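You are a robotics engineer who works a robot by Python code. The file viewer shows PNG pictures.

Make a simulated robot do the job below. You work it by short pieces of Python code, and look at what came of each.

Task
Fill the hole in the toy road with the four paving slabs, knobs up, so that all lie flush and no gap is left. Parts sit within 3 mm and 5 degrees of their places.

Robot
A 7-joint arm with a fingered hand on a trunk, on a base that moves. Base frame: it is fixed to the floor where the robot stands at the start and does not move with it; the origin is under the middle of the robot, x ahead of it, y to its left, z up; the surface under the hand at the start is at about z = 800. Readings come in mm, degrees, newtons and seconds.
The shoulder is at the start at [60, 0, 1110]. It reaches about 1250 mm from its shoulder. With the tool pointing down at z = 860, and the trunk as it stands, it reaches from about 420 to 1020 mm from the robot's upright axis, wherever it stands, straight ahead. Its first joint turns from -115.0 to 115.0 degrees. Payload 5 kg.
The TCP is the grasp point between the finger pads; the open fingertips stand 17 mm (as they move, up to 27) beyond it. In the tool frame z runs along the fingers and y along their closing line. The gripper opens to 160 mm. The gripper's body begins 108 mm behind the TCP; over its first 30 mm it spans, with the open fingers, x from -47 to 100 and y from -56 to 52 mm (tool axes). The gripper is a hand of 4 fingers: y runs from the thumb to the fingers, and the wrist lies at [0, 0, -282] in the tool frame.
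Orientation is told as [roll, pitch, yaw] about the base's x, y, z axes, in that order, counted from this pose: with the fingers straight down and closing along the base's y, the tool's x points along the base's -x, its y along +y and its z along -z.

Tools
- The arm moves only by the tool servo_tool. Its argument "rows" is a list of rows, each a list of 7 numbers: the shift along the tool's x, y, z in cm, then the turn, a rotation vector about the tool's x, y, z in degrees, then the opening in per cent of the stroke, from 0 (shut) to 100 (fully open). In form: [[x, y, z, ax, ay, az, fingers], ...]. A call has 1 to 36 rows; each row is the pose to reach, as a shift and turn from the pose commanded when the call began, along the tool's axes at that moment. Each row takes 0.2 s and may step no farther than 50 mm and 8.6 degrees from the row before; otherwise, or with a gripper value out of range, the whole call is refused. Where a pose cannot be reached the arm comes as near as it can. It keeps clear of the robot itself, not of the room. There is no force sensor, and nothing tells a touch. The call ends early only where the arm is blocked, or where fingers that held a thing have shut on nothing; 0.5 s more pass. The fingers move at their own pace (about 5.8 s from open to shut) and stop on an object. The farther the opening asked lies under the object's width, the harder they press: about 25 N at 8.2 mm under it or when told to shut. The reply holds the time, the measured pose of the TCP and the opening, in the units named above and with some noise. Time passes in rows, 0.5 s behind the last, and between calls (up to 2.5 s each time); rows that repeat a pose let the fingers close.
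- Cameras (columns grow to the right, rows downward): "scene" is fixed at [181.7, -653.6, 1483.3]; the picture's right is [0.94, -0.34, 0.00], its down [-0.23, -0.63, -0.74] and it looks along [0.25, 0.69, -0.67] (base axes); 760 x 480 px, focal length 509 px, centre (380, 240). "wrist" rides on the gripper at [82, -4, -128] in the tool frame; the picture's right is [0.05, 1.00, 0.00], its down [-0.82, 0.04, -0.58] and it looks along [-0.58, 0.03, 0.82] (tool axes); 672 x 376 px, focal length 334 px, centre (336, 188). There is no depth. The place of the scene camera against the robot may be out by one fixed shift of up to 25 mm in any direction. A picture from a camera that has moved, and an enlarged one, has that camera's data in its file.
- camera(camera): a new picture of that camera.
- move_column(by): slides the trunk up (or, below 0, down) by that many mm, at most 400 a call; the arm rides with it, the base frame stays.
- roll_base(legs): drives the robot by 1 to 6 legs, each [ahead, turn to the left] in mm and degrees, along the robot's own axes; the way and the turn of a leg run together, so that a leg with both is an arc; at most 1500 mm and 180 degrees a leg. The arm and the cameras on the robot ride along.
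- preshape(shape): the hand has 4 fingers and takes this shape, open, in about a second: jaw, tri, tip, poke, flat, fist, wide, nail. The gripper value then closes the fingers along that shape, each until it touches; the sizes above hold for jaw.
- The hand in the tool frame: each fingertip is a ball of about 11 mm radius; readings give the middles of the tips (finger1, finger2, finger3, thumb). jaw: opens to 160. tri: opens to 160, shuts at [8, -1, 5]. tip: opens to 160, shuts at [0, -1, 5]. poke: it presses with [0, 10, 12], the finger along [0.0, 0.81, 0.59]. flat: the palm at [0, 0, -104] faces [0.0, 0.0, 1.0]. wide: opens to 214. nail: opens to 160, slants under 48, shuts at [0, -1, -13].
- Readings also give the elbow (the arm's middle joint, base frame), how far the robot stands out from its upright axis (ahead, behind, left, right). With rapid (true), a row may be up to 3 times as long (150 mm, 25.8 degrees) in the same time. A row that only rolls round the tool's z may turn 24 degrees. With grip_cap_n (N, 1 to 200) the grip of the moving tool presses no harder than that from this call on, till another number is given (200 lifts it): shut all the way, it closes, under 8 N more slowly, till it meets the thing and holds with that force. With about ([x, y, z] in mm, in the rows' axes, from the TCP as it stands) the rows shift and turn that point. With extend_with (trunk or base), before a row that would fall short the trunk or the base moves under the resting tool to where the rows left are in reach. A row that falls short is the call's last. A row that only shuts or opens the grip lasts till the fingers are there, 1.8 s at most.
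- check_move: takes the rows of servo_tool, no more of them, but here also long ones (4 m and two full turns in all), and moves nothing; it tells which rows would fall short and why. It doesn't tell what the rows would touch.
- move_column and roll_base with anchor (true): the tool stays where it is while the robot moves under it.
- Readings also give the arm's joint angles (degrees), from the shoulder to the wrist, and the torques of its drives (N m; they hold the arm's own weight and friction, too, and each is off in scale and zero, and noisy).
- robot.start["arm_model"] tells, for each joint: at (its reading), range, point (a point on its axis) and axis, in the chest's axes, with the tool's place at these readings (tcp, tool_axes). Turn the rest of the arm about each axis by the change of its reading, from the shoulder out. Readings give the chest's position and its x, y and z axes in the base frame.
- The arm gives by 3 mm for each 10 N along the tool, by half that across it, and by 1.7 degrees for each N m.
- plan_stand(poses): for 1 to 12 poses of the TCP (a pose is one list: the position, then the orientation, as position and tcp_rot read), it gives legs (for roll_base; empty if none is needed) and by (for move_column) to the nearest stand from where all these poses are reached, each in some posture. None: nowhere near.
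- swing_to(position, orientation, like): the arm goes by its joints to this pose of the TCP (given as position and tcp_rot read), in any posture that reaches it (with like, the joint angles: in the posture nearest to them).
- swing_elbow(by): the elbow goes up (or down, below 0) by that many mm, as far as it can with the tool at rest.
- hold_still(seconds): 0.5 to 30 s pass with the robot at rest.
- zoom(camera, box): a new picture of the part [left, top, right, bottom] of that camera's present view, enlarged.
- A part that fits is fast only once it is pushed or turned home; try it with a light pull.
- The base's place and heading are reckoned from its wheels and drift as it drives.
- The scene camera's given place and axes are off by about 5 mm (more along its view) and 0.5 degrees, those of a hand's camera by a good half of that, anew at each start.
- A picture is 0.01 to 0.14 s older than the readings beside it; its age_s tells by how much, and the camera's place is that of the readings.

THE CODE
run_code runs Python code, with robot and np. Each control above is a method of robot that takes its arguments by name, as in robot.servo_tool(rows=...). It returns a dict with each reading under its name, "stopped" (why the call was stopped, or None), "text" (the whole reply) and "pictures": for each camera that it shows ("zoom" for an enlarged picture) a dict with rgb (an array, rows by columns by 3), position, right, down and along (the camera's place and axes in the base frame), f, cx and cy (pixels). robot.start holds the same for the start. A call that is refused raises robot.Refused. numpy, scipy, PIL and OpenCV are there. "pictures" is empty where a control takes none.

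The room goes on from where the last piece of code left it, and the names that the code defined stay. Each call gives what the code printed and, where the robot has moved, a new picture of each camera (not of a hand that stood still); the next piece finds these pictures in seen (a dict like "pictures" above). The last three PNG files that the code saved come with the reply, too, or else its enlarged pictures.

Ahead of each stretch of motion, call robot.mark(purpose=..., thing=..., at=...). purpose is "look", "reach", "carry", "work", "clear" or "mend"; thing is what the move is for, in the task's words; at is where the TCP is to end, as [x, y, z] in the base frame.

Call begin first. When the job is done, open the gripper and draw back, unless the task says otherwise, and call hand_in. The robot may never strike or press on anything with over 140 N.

Request:
begin()

```text
The code runs in /workdir/runs/start0.
clock: 0.0
position: [637.0, 11.3, 1091.7]
tcp_rot: [0.0, 0.0, 0.1]
grip_width: 160.0
shape: jaw
fingertips: [[29.4, 90.1, 6.7], [0.1, 89.7, 7.9], [-29.7, 90.0, 6.5], [-0.8, -92.2, 4.8]]
joint angles: [19.8, 15.5, 24.6, 107.9, -7.5, 58.2, -82.0]
joint torques: [-1.45, -25.99, 4.45, -13.29, -0.03, 0.01, 0.26]
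elbow: [226.5, -40.6, 1576.3]
trunk travel left (down, up): [-465.0, 525.0]
robot x, y, heading: [3.8, -0.3, 0.2]
stands out: [695.0, 310.0, 350.0, 350.0]
chest position: [0.1, -0.8, 1110.0]
chest axes: [[1.0, 0.0, -0.0001], [0.0, 1.0, -0.0001], [0.0001, 0.0001, 1.0]]
at 0 s; pictures: scene, wrist
```

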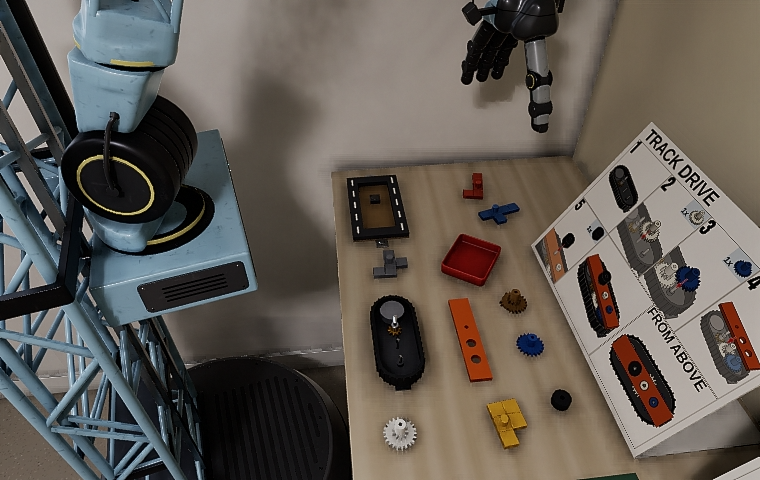

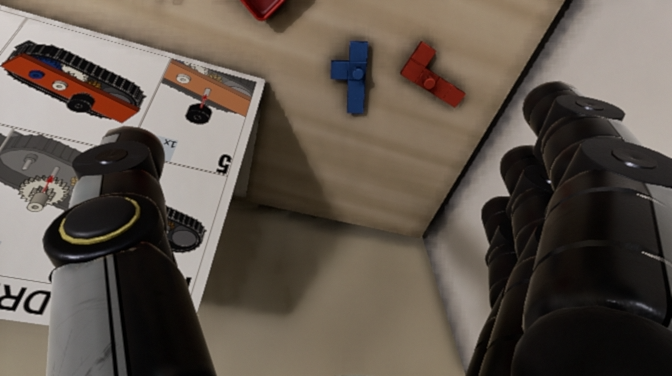

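```python
from PIL import Image
import json
print({k:v for k,v in robot.start.items() if k not in('pictures','text')})
for k,p in robot.start['pictures'].items():
    print(k,{a:b for a,b in p.items() if a!='rgb'})
def Z(cam,box,name):
    r=robot.zoom(camera=cam,box=box)
    p=r['pictures']['zoom']
    Image.fromarray(np.asarray(p['rgb']).astype(np.uint8)).save(name)
    print(name,np.asarray(p['rgb']).shape,{a:b for a,b in p.items() if a!='rgb'})
    return p
z1=Z('scene',[325,165,445,285],'z1.png')
z2=Z('scene',[445,160,535,240],'z2.png')
z3=Z('scene',[465,385,555,460],'z3.png')
```

```text
{'stopped': None, 'clock': 0.0, 'position': [637.0, 11.3, 1091.7], 'tcp_rot': [0.0, 0.0, 0.1], 'grip_width': 160.0, 'shape': 'jaw', 'fingertips': [[29.4, 90.1, 6.7], [0.1, 89.7, 7.9], [-29.7, 90.0, 6.5], [-0.8, -92.2, 4.8]], 'joint angles': [19.8, 15.5, 24.6, 107.9, -7.5, 58.2, -82.0], 'joint torques': [-1.45, -25.99, 4.45, -13.29, -0.03, 0.01, 0.26], 'elbow': [226.5, -40.6, 1576.3], 'trunk travel left (down, up)': [-465.0, 525.0], 'robot x, y, heading': [3.8, -0.3, 0.2], 'stands out': [695.0, 310.0, 350.0, 350.0], 'chest position': [0.1, -0.8, 1110.0], 'chest axes': [[1.0, 0.0, -0.0001], [0.0, 1.0, -0.0001], [0.0001, 0.0001, 1.0]], 'arm_model': {'at': [19.79, 15.48, 24.61, 107.86, -7.46, 58.22, -82.03], 'range': [[-112.0, 112.0], [-18.0, 155.0], [-147.0, 147.0], [2.0, 147.0], [-164.0, 164.0], [-115.0, 115.0], [-172.0, 172.0]], 'point': [[59.9, -0.1, -99.9], [59.9, -0.1, 0.1], [97.5, -13.6, 144.4], [227.0, -41.1, 470.7], [374.3, -26.1, 429.5], [638.1, 11.0, 264.5], [638.1, 11.1, 194.5]], 'axis': [[0.0001, 0.0001, -1.0], [0.3385, 0.941, 0.0001], [0.2512, -0.0904, 0.9637], [-0.0699, 0.9913, 0.1112], [0.8419, 0.1185, -0.5265], [-0.1388, 0.9903, 0.0008], [0.0, 0.0008, -1.0]], 'slides':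 [False, False, False, False, False, False, False], 'tcp': [638.1, 11.3, -17.3], 'tool_axes': [[-1.0, -0.0002, 0.0], [-0.0002, 1.0, 0.0008], [0.0, 0.0008, -1.0]]}}
scene {'position': array([ 181.7, -653.6, 1483.3]), 'right': array([ 0.9399, -0.3414,  0.    ]), 'down': array([-0.2303, -0.6341, -0.7381]), 'along': array([ 0.252 ,  0.6938, -0.6747]), 'f': 508.7, 'cx': 380.0, 'cy': 240.0, 'age_s': 0.104}
wrist {'position': array([ 557.2,    6.9, 1220.4]), 'right': array([-5.190e-02,  9.987e-01,  6.000e-04]), 'down': array([0.816 , 0.0421, 0.5766]), 'along': array([ 0.5758,  0.0304, -0.817 ]), 'f': 334.0, 'cx': 336.0, 'cy': 188.0, 'age_s': 0.037}
z1.png (480, 760, 3) {'position': array([ 181.7, -653.6, 1483.3]), 'right': array([ 0.9399, -0.3414,  0.    ]), 'down': array([-0.2303, -0.6341, -0.7381]), 'along': array([ 0.252 ,  0.6938, -0.6747]), 'f': 2034.7, 'cx': 360.0, 'cy': 300.0, 'age_s': 0.104}
z2.png (480, 760, 3) {'position': array([ 181.7, -653.6, 1483.3]), 'right': array([ 0.9399, -0.3414,  0.    ]), 'down': array([-0.2303, -0.6341, -0.7381]), 'along': array([ 0.252 ,  0.6938, -0.6747]), 'f': 3052.1, 'cx': -280.0, 'cy': 480.0, 'age_s': 0.104}
z3.png (480, 760, 3) {'position': array([ 181.7, -653.6, 1483.3]), 'right': array([ 0.9399, -0.3414,  0.    ]), 'down': array([-0.2303, -0.6341, -0.7381]), 'along': array([ 0.252 ,  0.6938, -0.6747]), 'f': 3255.5, 'cx': -452.0, 'cy': -928.0, 'age_s': 0.104}
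at 0 s; pictures: z1.png, z2.png, z3.png
```

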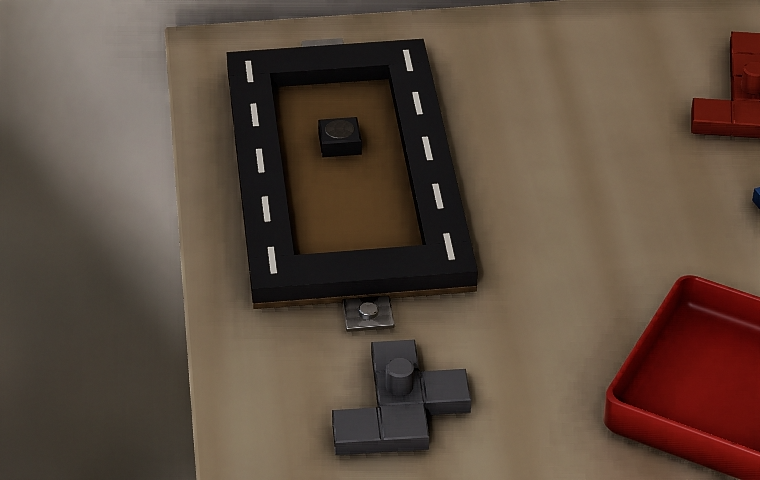

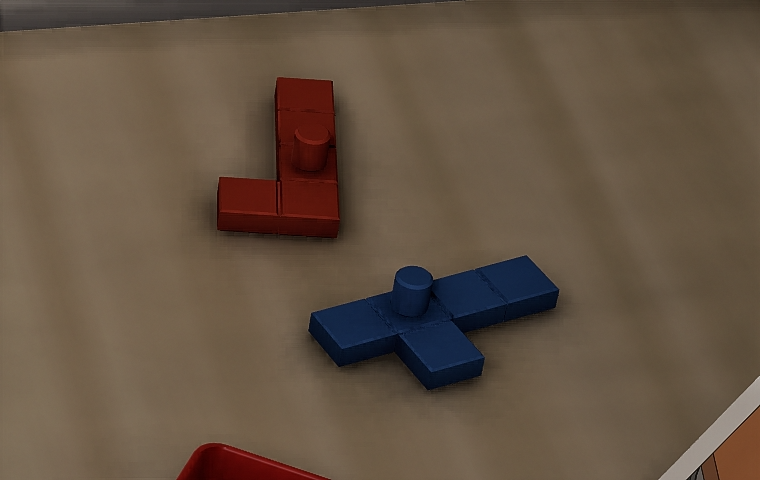

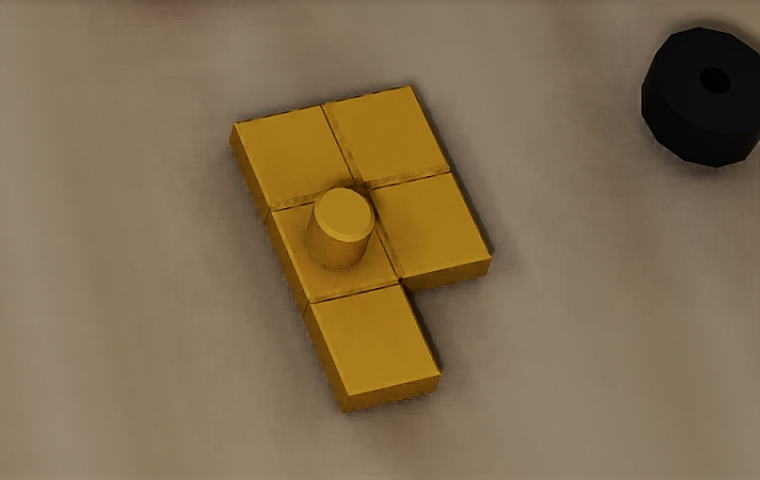

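```python
import cv2
def ray(p,u,v):
    d=np.array(p['along'])+np.array(p['right'])*(u-p['cx'])/p['f']+np.array(p['down'])*(v-p['cy'])/p['f']
    return np.array(p['position'],float),d/np.linalg.norm(d)
def bp(p,u,v,z):
    o,d=ray(p,u,v); return o+d*(z-o[2])/d[2]
def proj(p,X):
    X=np.asarray(X,float)-np.array(p['position'])
    zz=X@np.array(p['along'])
    return np.stack([p['cx']+p['f']*(X@np.array(p['right']))/zz,p['cy']+p['f']*(X@np.array(p['down']))/zz],-1)
def ortho(p,x0,x1,y0,y1,z,s=4,gain=1.0):
    # picture right = +x, up = +y
    xs=x0+(np.arange(int((x1-x0)*s))+.5)/s; ys=y1-(np.arange(int((y1-y0)*s))+.5)/s
    X,Y=np.meshgrid(xs,ys); uv=proj(p,np.stack([X,Y,np.full_like(X,z)],-1))
    im=cv2.remap(np.asarray(p['rgb']).astype(np.uint8),(uv[...,0]-.5).astype(np.float32),(uv[...,1]-.5).astype(np.float32),cv2.INTER_CUBIC)
    return np.clip(255*(im/255.)**(1/gain),0,255).astype(np.uint8)
def save(im,n): Image.fromarray(np.asarray(im).astype(np.uint8)).save(n)
w0=Z('wrist',[320,25,480,125],'w0.png')
z4=Z('scene',[335,168,425,248],'z4.png')
save(np.clip(255*(np.asarray(z4['rgb'])/255.)**0.55,0,255),'z4.png')
for uv in [(227,53),(423,39),(477,271),(252,289),(271,73),(388,66),(425,245),(294,255)]: print(bp(z1,*uv,815).round(1))
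for uv in [(277,78),(332,81),(339,218),(218,215),(219,178),(278,181)]: print('r',bp(z2,*uv,810).round(1))
save(ortho(robot.start['pictures']['scene'],300,900,-450,350,800,1.2,1.3),'o.png')
```

```text
w0.png (376, 672, 3) {'position': array([ 557.2,    6.9, 1220.4]), 'right': array([-5.190e-02,  9.987e-01,  6.000e-04]), 'down': array([0.816 , 0.0421, 0.5766]), 'along': array([ 0.5758,  0.0304, -0.817 ]), 'f': 1255.7, 'cx': 95.4, 'cy': 612.9, 'age_s': 0.037}
z4.png (480, 760, 3) {'position': array([ 181.7, -653.6, 1483.3]), 'right': array([ 0.9399, -0.3414,  0.    ]), 'down': array([-0.2303, -0.6341, -0.7381]), 'along': array([ 0.252 ,  0.6938, -0.6747]), 'f': 3052.1, 'cx': 380.0, 'cy': 432.0, 'age_s': 0.104}
[431.3 252.3 815. ]
[539.6 227.3 815. ]
[492.9  33.8 815. ]
[384.3  59.2 815. ]
[448.6 225.8 815. ]
[511.9 209.8 815. ]
[475.9  60.9 815. ]
[411.7  76.1 815. ]
r [710.9 180.1 810. ]
r [729.7 171.1 810. ]
r [691.   94.2 810. ]
r [650.7 110.7 810. ]
r [661.2 130.6 810. ]
r [680.6 121.5 810. ]
at 0 s; pictures: w0.png, z4.png, o.png
```

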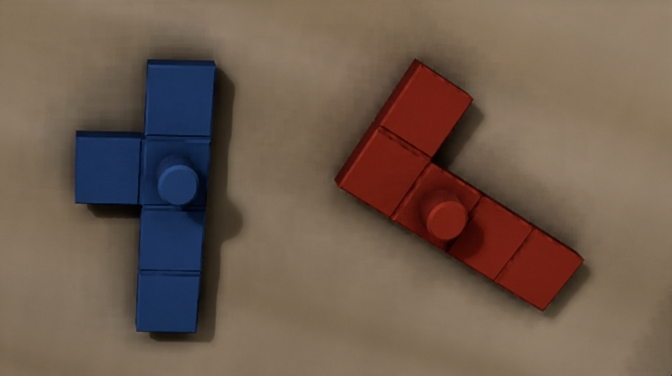

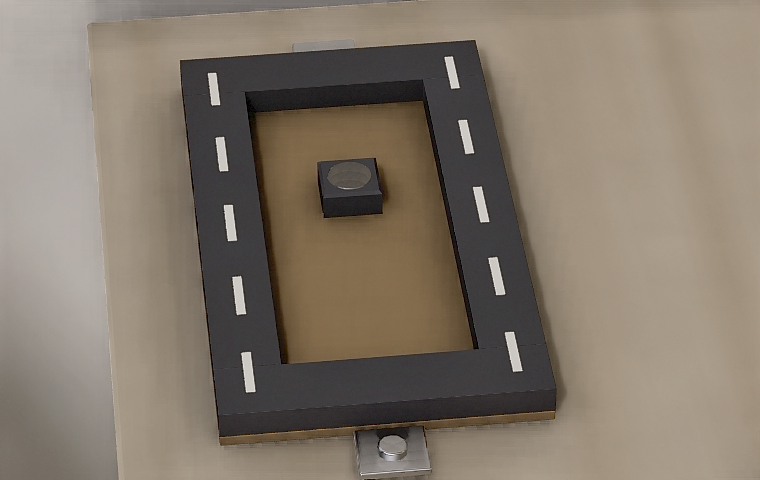

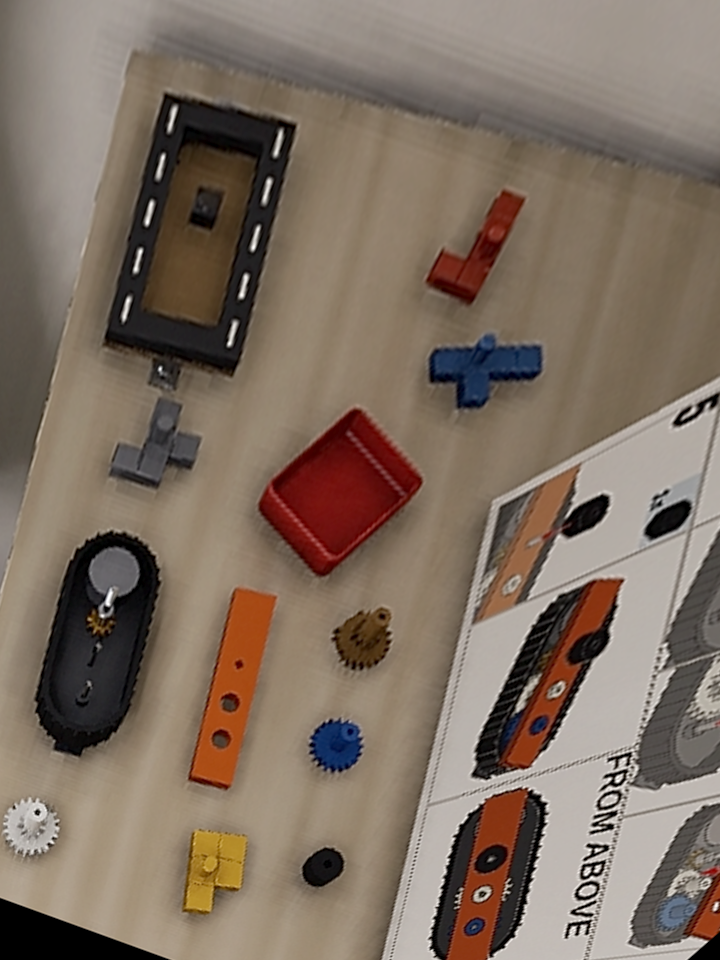

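```python
P={'red':[(0,-1),(0,0),(0,1),(0,2),(-1,-1)],'blue':[(-1,0),(0,0),(1,0),(2,0),(0,-1)],
   'grey':[(-1,-1),(0,-1),(0,0),(1,0),(0,1)],'yellow':[(0,-1),(0,0),(0,1),(1,0),(1,1)]}
def rot(c,k):
    for _ in range(k%4): c=[(-y,x) for x,y in c]
    return c
def solve(free,names,acc,out):
    if not names: out.append(acc);return
    n=names[0]
    for k in range(4):
        for (a,b) in free:
            cs={(a+x,b+y) for x,y in rot(P[n],k)}
            if cs<=free: solve(free-cs,names[1:],acc+[(n,k,(a,b),sorted(cs))],out)
for post in [(1,4),(1,5),(1,3)]:
    out=[];solve({(i,j) for i in range(3) for j in range(7)}-{post},list(P),[],out)
    print(post,len(out))
    for s in out:
        g={c:n[0] for n,k,a,cs in s for c in cs}
        print([(n,k,a) for n,k,a,cs in s])
        for j in range(6,-1,-1): print(' '.join(g.get((i,j),'#') for i in range(3)))
save(ortho(z4,370,550,20,270,815,4,1.8),'o.png')
z5=Z('scene',[350,225,440,300],'z5.png')
```

```text
(1, 4) 1
[('red', 2, (0, 5)), ('blue', 3, (2, 5)), ('grey', 1, (1, 2)), ('yellow', 1, (1, 0))]
r r b
r b b
r # b
r g b
g g g
y y g
y y y
(1, 5) 0
(1, 3) 0
z5.png (480, 760, 3) {'position': array([ 181.7, -653.6, 1483.3]), 'right': array([ 0.9399, -0.3414,  0.    ]), 'down': array([-0.2303, -0.6341, -0.7381]), 'along': array([ 0.252 ,  0.6938, -0.6747]), 'f': 3255.5, 'cx': 284.0, 'cy': 96.0, 'age_s': 0.104}
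at 0 s; pictures: o.png, z5.png
```

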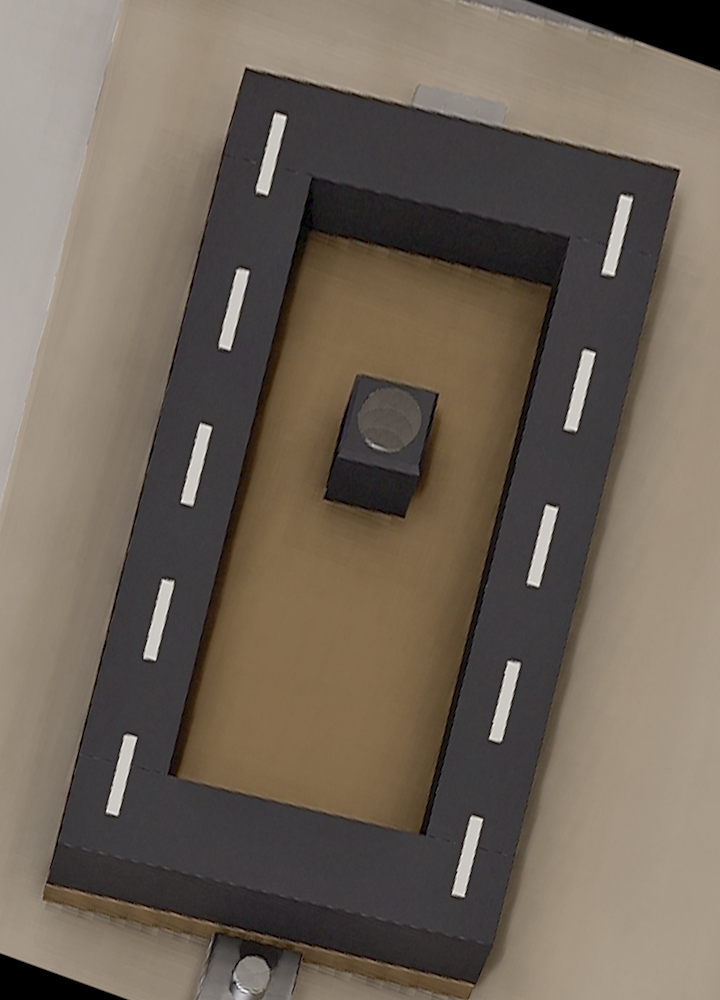

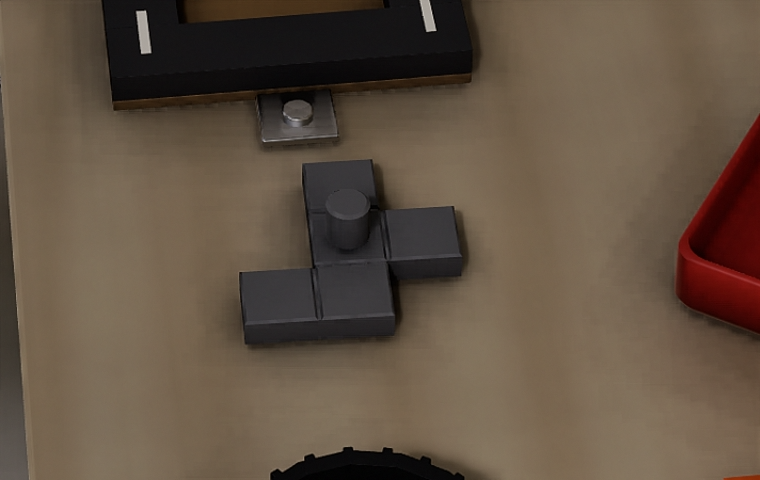

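```python
S0=robot.start['pictures']['scene'];W0=robot.start['pictures']['wrist']
def tri(obs):
    A=np.zeros((3,3));b=np.zeros(3)
    for p,u,v in obs:
        o,d=ray(p,u,v);M=np.eye(3)-np.outer(d,d);A+=M;b+=M@o
    X=np.linalg.solve(A,b)
    return X.round(1),[round(float(np.linalg.norm(np.cross(X-ray(p,u,v)[0],ray(p,u,v)[1]))),1) for p,u,v in obs]
print('red knob',tri([(z2,312,135),(w0,447,219)]))
print('blue knob',tri([(z2,413,276),(w0,178,185)]))
print('table corner',tri([(S0,572,156),(W0,424,236)]))
za=Z('scene',[520,60,680,200],'za.png')
zb=Z('scene',[180,310,360,420],'zb.png')
zc=Z('wrist',[340,170,540,376],'zc.png')
```

```text
red knob (array([682.6, 119.7, 831.3]), [6.9, 6.9])
blue knob (array([676.8,  35.6, 830.2]), [6.7, 6.7])
table corner (array([976.1, 184.4, 786.1]), [12.8, 12.8])
za.png (480, 760, 3) {'position': array([ 181.7, -653.6, 1483.3]), 'right': array([ 0.9399, -0.3414,  0.    ]), 'down': array([-0.2303, -0.6341, -0.7381]), 'along': array([ 0.252 ,  0.6938, -0.6747]), 'f': 1744.0, 'cx': -374.3, 'cy': 617.1, 'age_s': 0.104}
zb.png (480, 760, 3) {'position': array([ 181.7, -653.6, 1483.3]), 'right': array([ 0.9399, -0.3414,  0.    ]), 'down': array([-0.2303, -0.6341, -0.7381]), 'along': array([ 0.252 ,  0.6938, -0.6747]), 'f': 2147.7, 'cx': 844.4, 'cy': -287.8, 'age_s': 0.104}
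zc.png (376, 672, 3) {'position': array([ 557.2,    6.9, 1220.4]), 'right': array([-5.190e-02,  9.987e-01,  6.000e-04]), 'down': array([0.816 , 0.0421, 0.5766]), 'along': array([ 0.5758,  0.0304, -0.817 ]), 'f': 609.5, 'cx': 146.2, 'cy': 32.9, 'age_s': 0.037}
at 0 s; pictures: za.png, zb.png, zc.png
```

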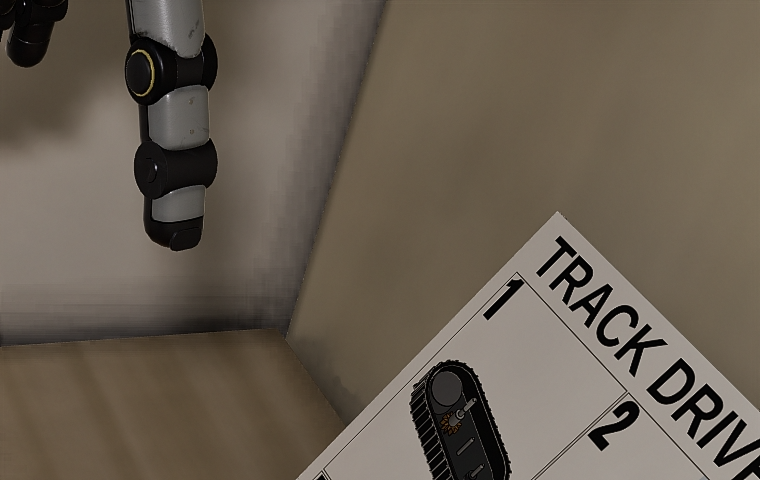

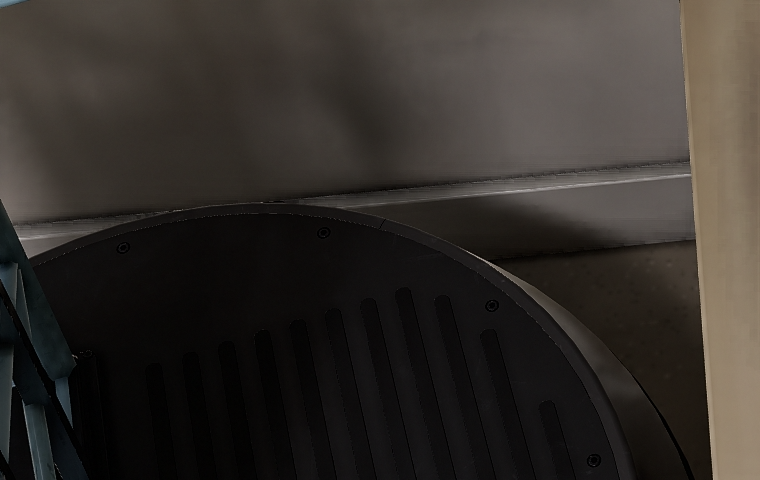

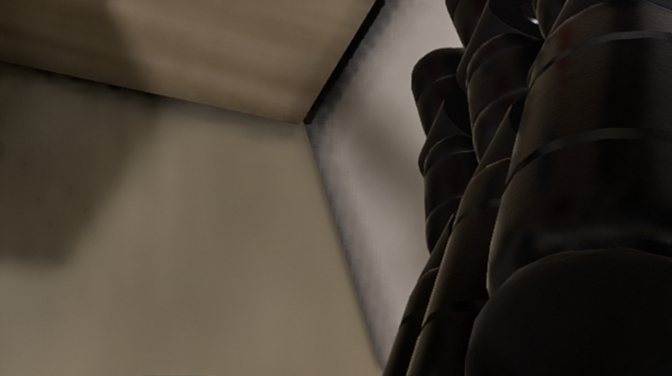

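```python
n=np.array([np.sin(np.radians(13.5)),np.cos(np.radians(13.5)),0])
for uv in [(500,260),(693,239)]: X=bp(zb,*uv,0);print('skirt',X.round(),X@n)
for uv in [(304,122),(377,0)]: X=bp(zc,*uv,800);print('edge wrist',X.round(),X@n)
for uv in [(0,346),(281,328)]: X=bp(za,*uv,800);print('edge scene',X.round(),X@n)
# wall corner : intersect two vertical planes
def vline(obs):
    A=[];b=[]
    for p,u,v in obs:
        o,d=ray(p,u,v);m=np.array([-d[1],d[0]]);m/=np.linalg.norm(m);A.append(m);b.append(m@o[:2])
    return np.linalg.lstsq(np.array(A),np.array(b),rcond=None)[0]
X=vline([(za,288,330),(za,388,0),(zc,308,130),(zc,381,370)]);print('wall corner',X,X@n[:2])
print('sheet bottom',bp(S0,531,246,800),bp(S0,635,457,800),bp(W0,266,79,800))
print('sheet corner',tri([(S0,531,246),(W0,266,79)]))
print('knob',bp(w0,447,219,826),bp(w0,178,185,826),bp(z2,312,135,826),bp(z2,413,276,826))
print('knob n',bp(w0,447,219,826)@n, bp(z1,271,73,815)@n-33)
zd=Z('scene',[520,110,760,480],'zd.png')
ze=Z('scene',[440,0,600,140],'ze.png')
```

```text
skirt [255. 355.   0.] 404.71314432663354
skirt [406. 321.   0.] 406.9582735687599
edge wrist [948. 176. 800.] 392.78980023210624
edge wrist [811. 208. 800.] 391.94511860423205
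edge scene [779. 224. 800.] 399.5609033207464
edge scene [978. 176. 800.] 399.3767990831046
wall corner [1013.4178067   205.82148036] 436.7123051002346
sheet bottom [709.89722344 -68.70905168 800.        ] [ 613.20739362 -479.47316726  800.        ] [691.17708808 -73.66226601 800.        ]
sheet corner (array([695.5, -75.2, 808.2]), [7.1, 7.1])
knob [677.8861179  124.24012391 826.        ] [671.74001637  38.71374384 826.        ] [693.45054247 123.74993489 826.        ] [687.05576884  38.70002941 826.        ]
knob n 279.05673084067615 291.3000895353
zd.png (480, 760, 3) {'position': array([ 181.7, -653.6, 1483.3]), 'right': array([ 0.9399, -0.3414,  0.    ]), 'down': array([-0.2303, -0.6341, -0.7381]), 'along': array([ 0.252 ,  0.6938, -0.6747]), 'f': 659.9, 'cx': 267.0, 'cy': 168.6, 'age_s': 0.104}
ze.png (480, 760, 3) {'position': array([ 181.7, -653.6, 1483.3]), 'right': array([ 0.9399, -0.3414,  0.    ]), 'down': array([-0.2303, -0.6341, -0.7381]), 'along': array([ 0.252 ,  0.6938, -0.6747]), 'f': 1744.0, 'cx': -100.0, 'cy': 822.9, 'age_s': 0.104}
at 0 s; pictures: zd.png, ze.png
```

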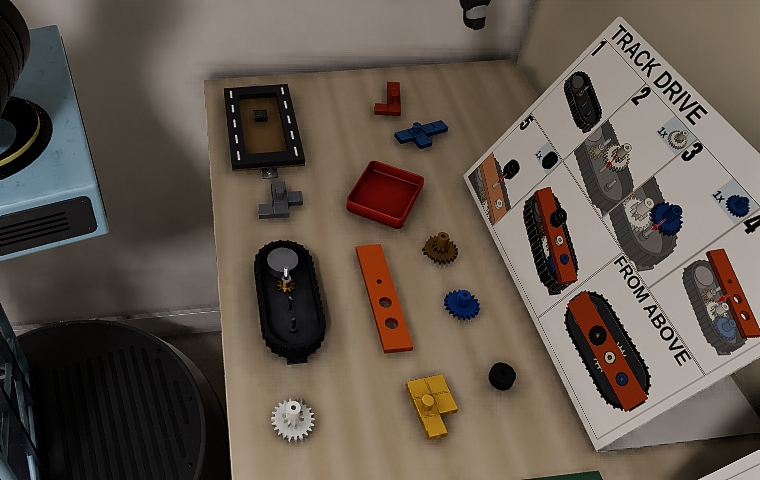

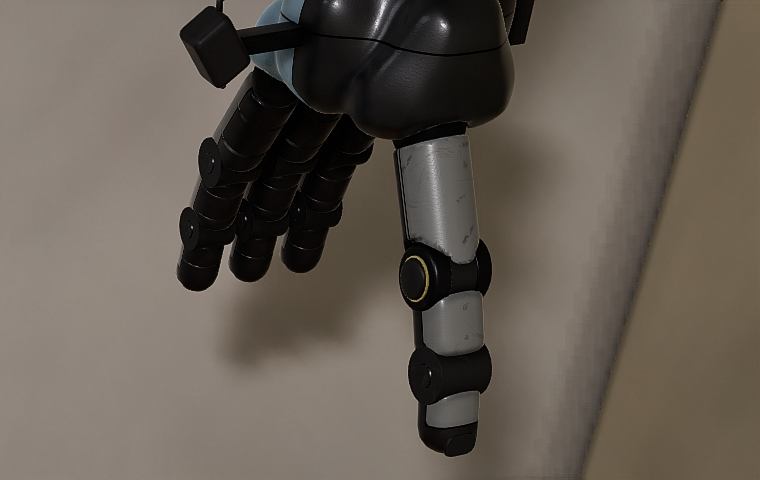

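```python
from scipy.optimize import least_squares
from scipy.spatial.transform import Rotation as Rot
from scipy.ndimage import map_coordinates, gaussian_filter
def Rz(a): return Rot.from_euler('z',a,degrees=True).as_matrix()
def outline(cells,c,g):
    cs=set(cells);E={}
    for x,y in cs:
        if (x,y-1) not in cs:E[(x-.5,y-.5)]=(x+.5,y-.5)
        if (x+1,y) not in cs:E[(x+.5,y-.5)]=(x+.5,y+.5)
        if (x,y+1) not in cs:E[(x+.5,y+.5)]=(x-.5,y+.5)
        if (x-1,y) not in cs:E[(x-.5,y+.5)]=(x-.5,y-.5)
    s=min(E);L=[s]
    while E[L[-1]]!=s:L.append(E[L[-1]])
    L=np.array(L);out=[]
    for i in range(len(L)):
        a=L[i]-L[i-1];b=L[(i+1)%len(L)]-L[i]
        if abs(a@b)<.5: out.append(L[i]*c+g*(np.array([-a[1],a[0]])+np.array([-b[1],b[0]])))
    return np.array(out)
for k in P: print(k,outline(P[k],22,0).tolist())
def fy(q):
    x,y,a,c,g,h,kh=q;O=outline(P['yellow'],c,g)
    pts=[(*O[5],h),(*O[4],h),(*O[3],h),(*O[2],h),(*O[1],h),(*O[0],h),(*O[0],0),(*O[1],0),(*O[3],0),(*O[5],0),(0,0,h+kh)]
    uv=[(235,124),(411,85),(492,256),(402,281),(441,373),(347,396),(342,413),(436,391),(487,274),(229,141),(344.5,210.5)]
    return (proj(z3,np.array(pts)@Rz(a).T+[x,y,800])-uv).ravel()
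r=least_squares(fy,[470,-380,-6,22,.5,10,16]);print(r.x.round(2),r.fun.round(1))
zy=Z('scene',[484,396,530,452],'zy.png')
def big(p,box,s,name,gam=0.6):
    im=np.asarray(p['rgb'])[box[1]:box[3],box[0]:box[2]].astype(np.uint8)
    im=cv2.resize(im,None,fx=s,fy=s,interpolation=cv2.INTER_CUBIC)
    save(255*(im/255.)**gam,name)
big(z2,[200,60,580,400],3,'b1.png');big(z5,[220,140,480,360],4,'b2.png')
```

```text
red [[-33.0, -33.0], [11.0, -33.0], [11.0, 55.0], [-11.0, 55.0], [-11.0, -11.0], [-33.0, -11.0]]
blue [[-33.0, -11.0], [-11.0, -11.0], [-11.0, -33.0], [11.0, -33.0], [11.0, -11.0], [55.0, -11.0], [55.0, 11.0], [-33.0, 11.0]]
grey [[-33.0, -33.0], [11.0, -33.0], [11.0, -11.0], [33.0, -11.0], [33.0, 11.0], [11.0, 11.0], [11.0, 33.0], [-11.0, 33.0], [-11.0, -11.0], [-33.0, -11.0]]
yellow [[-11.0, -33.0], [11.0, -33.0], [11.0, -11.0], [33.0, -11.0], [33.0, 33.0], [-11.0, 33.0]]
[ 4.6630e+02 -3.7859e+02 -7.0400e+00  2.1810e+01  1.5000e-01  7.6500e+00
  1.4840e+01] [-1.5 -0.7 -0.  -0.2  0.6  2.4 -1.8 -1.6  1.2  0.6  1.3 -0.4  0.4 -0.9
 -0.4 -0.7 -1.2  1.4 -0.2 -0.3  1.3  0.4]
zy.png (480, 760, 3) {'position': array([ 181.7, -653.6, 1483.3]), 'right': array([ 0.9399, -0.3414,  0.    ]), 'down': array([-0.2303, -0.6341, -0.7381]), 'along': array([ 0.252 ,  0.6938, -0.6747]), 'f': 4360.1, 'cx': -708.6, 'cy': -1337.1, 'age_s': 0.104}
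at 0 s; pictures: zy.png, b1.png, b2.png
```

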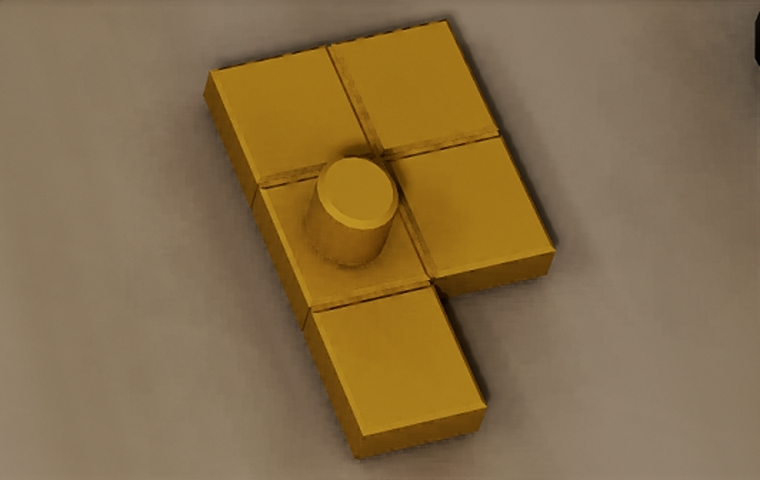

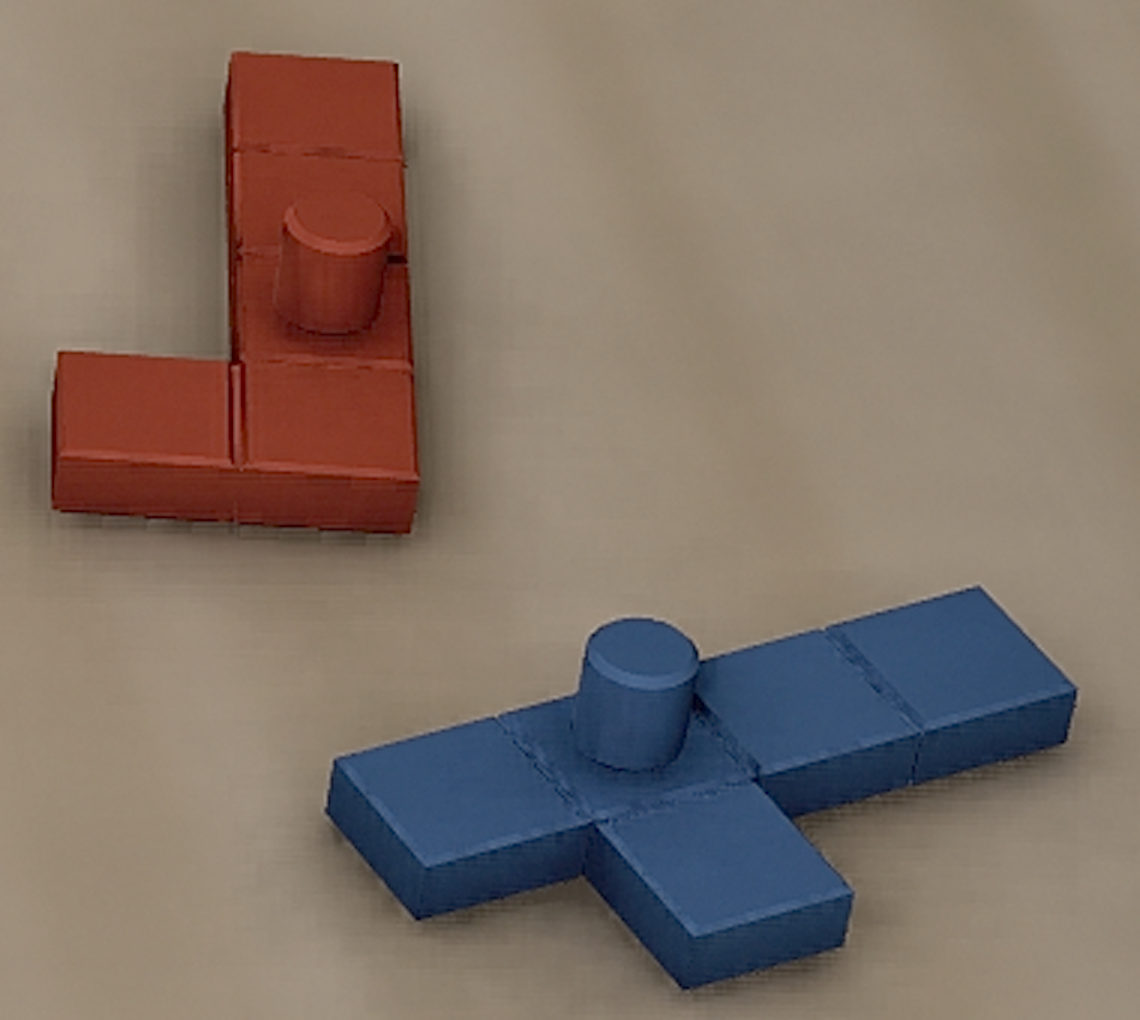

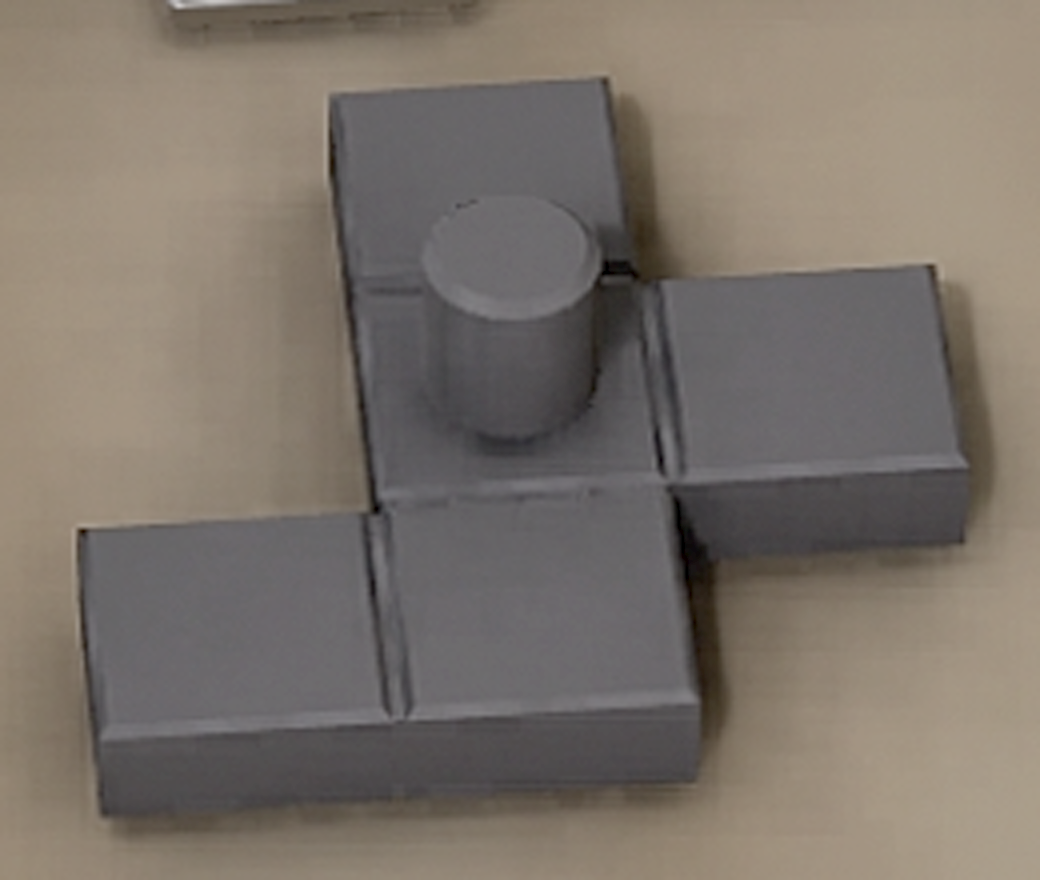

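```python
from matplotlib.path import Path as MPath
```

```text
Traceback (most recent call last):
  File "code7", line 2, in <module>
    from matplotlib.path import Path as MPath
ModuleNotFoundError: No module named 'matplotlib'
at 0 s; pictures: none, as the robot has not moved
```

```python
D=dict(c=22.,g=.35,h=9.5,ch=.9,kh=14.,kr=6.5)
def inpoly(O,Q):
    x,y=Q[...,0],Q[...,1];ins=np.zeros(x.shape,bool)
    for i in range(len(O)):
        a,b=O[i-1],O[i]
        if a[1]!=b[1]: ins^=((a[1]>y)!=(b[1]>y))&(x<a[0]+(y-a[1])*(b[0]-a[0])/(b[1]-a[1]))
    return ins
def slab_in(name,Q,D):
    O=outline(P[name],D['c'],D['g']+.3)
    return (inpoly(O,Q)&(Q[...,2]>.5)&(Q[...,2]<D['h']-.5))|((np.hypot(Q[...,0],Q[...,1])<D['kr']-.2)&(Q[...,2]>0)&(Q[...,2]<D['h']+D['kh']-.8))
def slab_samples(name,camL,step=1.5,knob=True):
    # sample list in the slab's frame; camL: camera in that frame
    O=outline(P[name],D['c'],D['g']);S=[]
    for i in range(len(O)):
        a,b=O[i],O[(i+1)%len(O)];L=np.linalg.norm(b-a);t=(b-a)/L;m=np.array([t[1],-t[0]])
        for s in np.arange(2,L-1.9,step):
            p=a+t*s;f=m@(camL[:2]-p);up=camL[2]-D['h']/2
            if f>0: S.append((0,i,s/L,1 if f>up else 0))
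            else: S.append((1,i,s/L,1 if -f>up else 0))
    if knob:
        for th in np.arange(0,360,12.): S.append((2,0,th,0))
        az=np.degrees(np.arctan2(camL[1],camL[0]));dd=np.degrees(np.arccos(min(1,D['kr']/np.hypot(*camL[:2]))))
        for sg in(-1,1):
            for f in np.linspace(.2,.85,6): S.append((3,0,az+sg*dd,f))
    return np.array(S)
def slab_pts(name,S,D):
    O=outline(P[name],D['c'],D['g']);k=S[:,0];i=S[:,1].astype(int)
    a=O[i];b=O[(i+1)%len(O)];t=(b-a)/np.linalg.norm(b-a,axis=1)[:,None];m=np.c_[t[:,1],-t[:,0]]
    X=np.c_[a+(b-a)*S[:,2:3]-m*D['ch']*S[:,3:4],np.where(k==0,D['ch']*(1-S[:,3]),D['h']-D['ch']*(1-S[:,3]))];T=np.c_[t,0*k]
    th=np.radians(S[:,2]);c,s=np.cos(th),np.sin(th)
    j=k==2;r=D['kr']-D['ch'];X[j]=np.c_[r*c,r*s,0*c+D['h']+D['kh']][j];T[j]=np.c_[-s,c,0*c][j]
    j=k==3;X[j]=np.c_[D['kr']*c,D['kr']*s,D['h']+D['kh']*S[:,3]][j];T[j]=[0,0,1]
    return X,T
def occl(X,cam,inside,d0=1.2,d1=45,st=.6):
    d=cam-X;d/=np.linalg.norm(d,axis=1)[:,None]
    return inside(X[:,None]+d[:,None]*np.arange(d0,d1,st)[None,:,None]).any(1)
def feat(p,wl=1.,sig=.8):
    key='F%g_%g'%(wl,sig)
    if key not in p:
        im=(np.asarray(p['rgb']).astype(np.float32)/255)**.7
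        L=cv2.cvtColor(im,cv2.COLOR_RGB2Lab);L[...,0]*=wl
        p[key]=gaussian_filter(L,(sig,sig,0))
    return p[key]
def search(p,cam,X,T,R,wl=1.,thr=.6):
    uv=proj(cam,X);t=proj(cam,X+T*.1)-uv;t/=np.linalg.norm(t,axis=1)[:,None];nn=np.c_[-t[:,1],t[:,0]]
    F=feat(p,wl);H,W=F.shape[:2];ss=np.arange(-R-1,R+1.01,.25);pr=0
    for o in(-2,-1,0,1,2):
        q=uv[:,None]+nn[:,None]*ss[None,:,None]+t[:,None]*o
        pr=pr+np.stack([map_coordinates(F[...,c],[q[...,1]-.5,q[...,0]-.5],order=1,mode='nearest') for c in range(3)],-1)/5
    g=np.linalg.norm(pr[:,8:]-pr[:,:-8],axis=2)/2;s=ss[4:-4]
    loc=np.zeros_like(g,bool);loc[:,1:-1]=(g[:,1:-1]>=g[:,2:])&(g[:,1:-1]>=g[:,:-2])
    sc=g*loc*np.exp(-.5*(s/R)**2);j=sc.argmax(1);gm=sc[np.arange(len(j)),j]
    ok=(gm>thr)&(uv[:,0]>4)&(uv[:,0]<W-4)&(uv[:,1]>4)&(uv[:,1]<H-4)
    return uv+nn*s[j][:,None],nn,ok
def poseR(q): return Rot.from_rotvec([q[4],q[5],0],degrees=True).as_matrix()@Rz(q[3]) if len(q)>4 else Rz(q[3])
def slab_obs(name,q,p,R,cam=None,extra=None,wl=.5,knob=True):
    cam=cam or p;Rm=poseR(q);cL=Rm.T@(cam['position']-q[:3])
    S=slab_samples(name,cL,knob=knob);X,T=slab_pts(name,S,D)
    v=~occl(X,cL,lambda Q:slab_in(name,Q,D));Xw=X@Rm.T+q[:3]
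    if extra is not None: v&=~extra(Xw)
    Rpx=max(2.,R*cam['f']/np.linalg.norm(cL))
    uv,nn,ok=search(p,cam,Xw,T@Rm.T,Rpx,wl);ok&=v
    return S[ok],uv[ok],nn[ok]
def slab_res(name,q,cam,ob,D):
    S,uv,nn=ob;X,_=slab_pts(name,S,D);Xw=X@poseR(q).T+q[:3]
    return ((proj(cam,Xw)-uv)*nn).sum(1)*((Xw-cam['position'])@cam['along'])/cam['f']
def fit_slab(name,q,p,free=(0,1,3),dims=(),Rs=(3,2,1,.7,.7),cam=None,**kw):
    q=np.array(q,float);free=list(free);D0=dict(D);cam=cam or p
    for R in Rs:
        ob=slab_obs(name,q,p,R,cam,**kw);dm=dims if R<1.5 else ()
        def f(v):
            qq=q.copy();qq[free]=v[:len(free)]
            return slab_res(name,qq,cam,ob,{**D,**dict(zip(dm,v[len(free):]))})
        r=least_squares(f,np.r_[q[free],[D[k] for k in dm]],loss='cauchy',f_scale=max(.15,R/5))
        q[free]=r.x[:len(free)];D.update(zip(dm,r.x[len(free):]))
    out=dict(D);X=slab_pts(name,ob[0],D)[0]@poseR(q).T+q[:3];D.update(D0)
    print(name,q.round(2),{k:round(out[k],2) for k in dims},'n',len(r.fun),'med',np.median(abs(r.fun)).round(3))
    return q,(proj(cam,X),ob[1])
def draw(p,sets,name=None,s=2,gam=.65,crop=True,size=None):
    im=(255*(np.asarray(p['rgb'])/255.)**gam).astype(np.uint8);im=cv2.resize(im,None,fx=s,fy=s,interpolation=cv2.INTER_CUBIC)
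    for a,b in sets:
        if b is not None:
            for u in b: cv2.circle(im,tuple(np.round((u*s-.5)*8).astype(int).tolist()),10,(255,0,255),-1,cv2.LINE_AA,3)
        for u in a: cv2.circle(im,tuple(np.round((u*s-.5)*8).astype(int).tolist()),8,(0,255,0),-1,cv2.LINE_AA,3)
    if crop:
        A=np.vstack([a for a,b in sets])*s;lo=np.maximum(A.min(0)-30,0).astype(int);hi=(A.max(0)+30).astype(int);im=im[lo[1]:hi[1],lo[0]:hi[0]]
    if name: save(im,name)
    return im
def hcat(L):
    H=max(i.shape[0] for i in L);return np.hstack([np.pad(i,((0,H-i.shape[0]),(0,4),(0,0))) for i in L])
np.set_printoptions(suppress=True,linewidth=160)
QS={};L=[]
for nm,q,p in [('yellow',[466.3,-378.6,800,-7],zy),('red',[696,127,800,-26.7],z2),('blue',[689,41,800,1],z2),('grey',[*bp(z5,348,203,823.5)[:2],800,-17],z5)]:
    QS[nm],o=fit_slab(nm,q,p,dims=('c','g','h','kh','kr'));L.append(draw(p,[o]))
save(hcat(L[:2]),'a.png');save(hcat(L[2:]),'b.png');L=[];QW={}
for nm,q in [('red',[678.5,125,800,-26.7]),('blue',[672.5,39,800,1])]:
    QW[nm],o=fit_slab(nm,q,w0,dims=('c','g','kh','kr'));L.append(draw(w0,[o]))
save(hcat(L),'c.png')
```

```text
yellow [ 465.73 -379.01  800.     -7.09] {'c': np.float64(22.07), 'g': np.float64(0.36), 'h': np.float64(9.31), 'kh': np.float64(14.12), 'kr': np.float64(6.43)} n 170 med 0.023
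red [696.68 127.81 800.   -26.71] {'c': np.float64(22.07), 'g': np.float64(0.52), 'h': np.float64(9.96), 'kh': np.float64(14.28), 'kr': np.float64(6.86)} n 180 med 0.089
blue [689.67  41.16 800.     1.73] {'c': np.float64(22.11), 'g': np.float64(0.36), 'h': np.float64(9.66), 'kh': np.float64(14.0), 'kr': np.float64(6.46)} n 179 med 0.004
grey [429.95 -24.54 800.   -15.26] {'c': np.float64(22.06), 'g': np.float64(0.56), 'h': np.float64(10.15), 'kh': np.float64(13.61), 'kr': np.float64(6.23)} n 174 med 0.043
red [679.74 125.42 800.   -26.6 ] {'c': np.float64(21.8), 'g': np.float64(0.47), 'kh': np.float64(14.69), 'kr': np.float64(6.39)} n 187 med 0.079
blue [673.1   39.18 800.     1.61] {'c': np.float64(21.92), 'g': np.float64(0.38), 'kh': np.float64(14.43), 'kr': np.float64(6.36)} n 192 med 0.08
at 0 s; pictures: a.png, b.png, c.png
```

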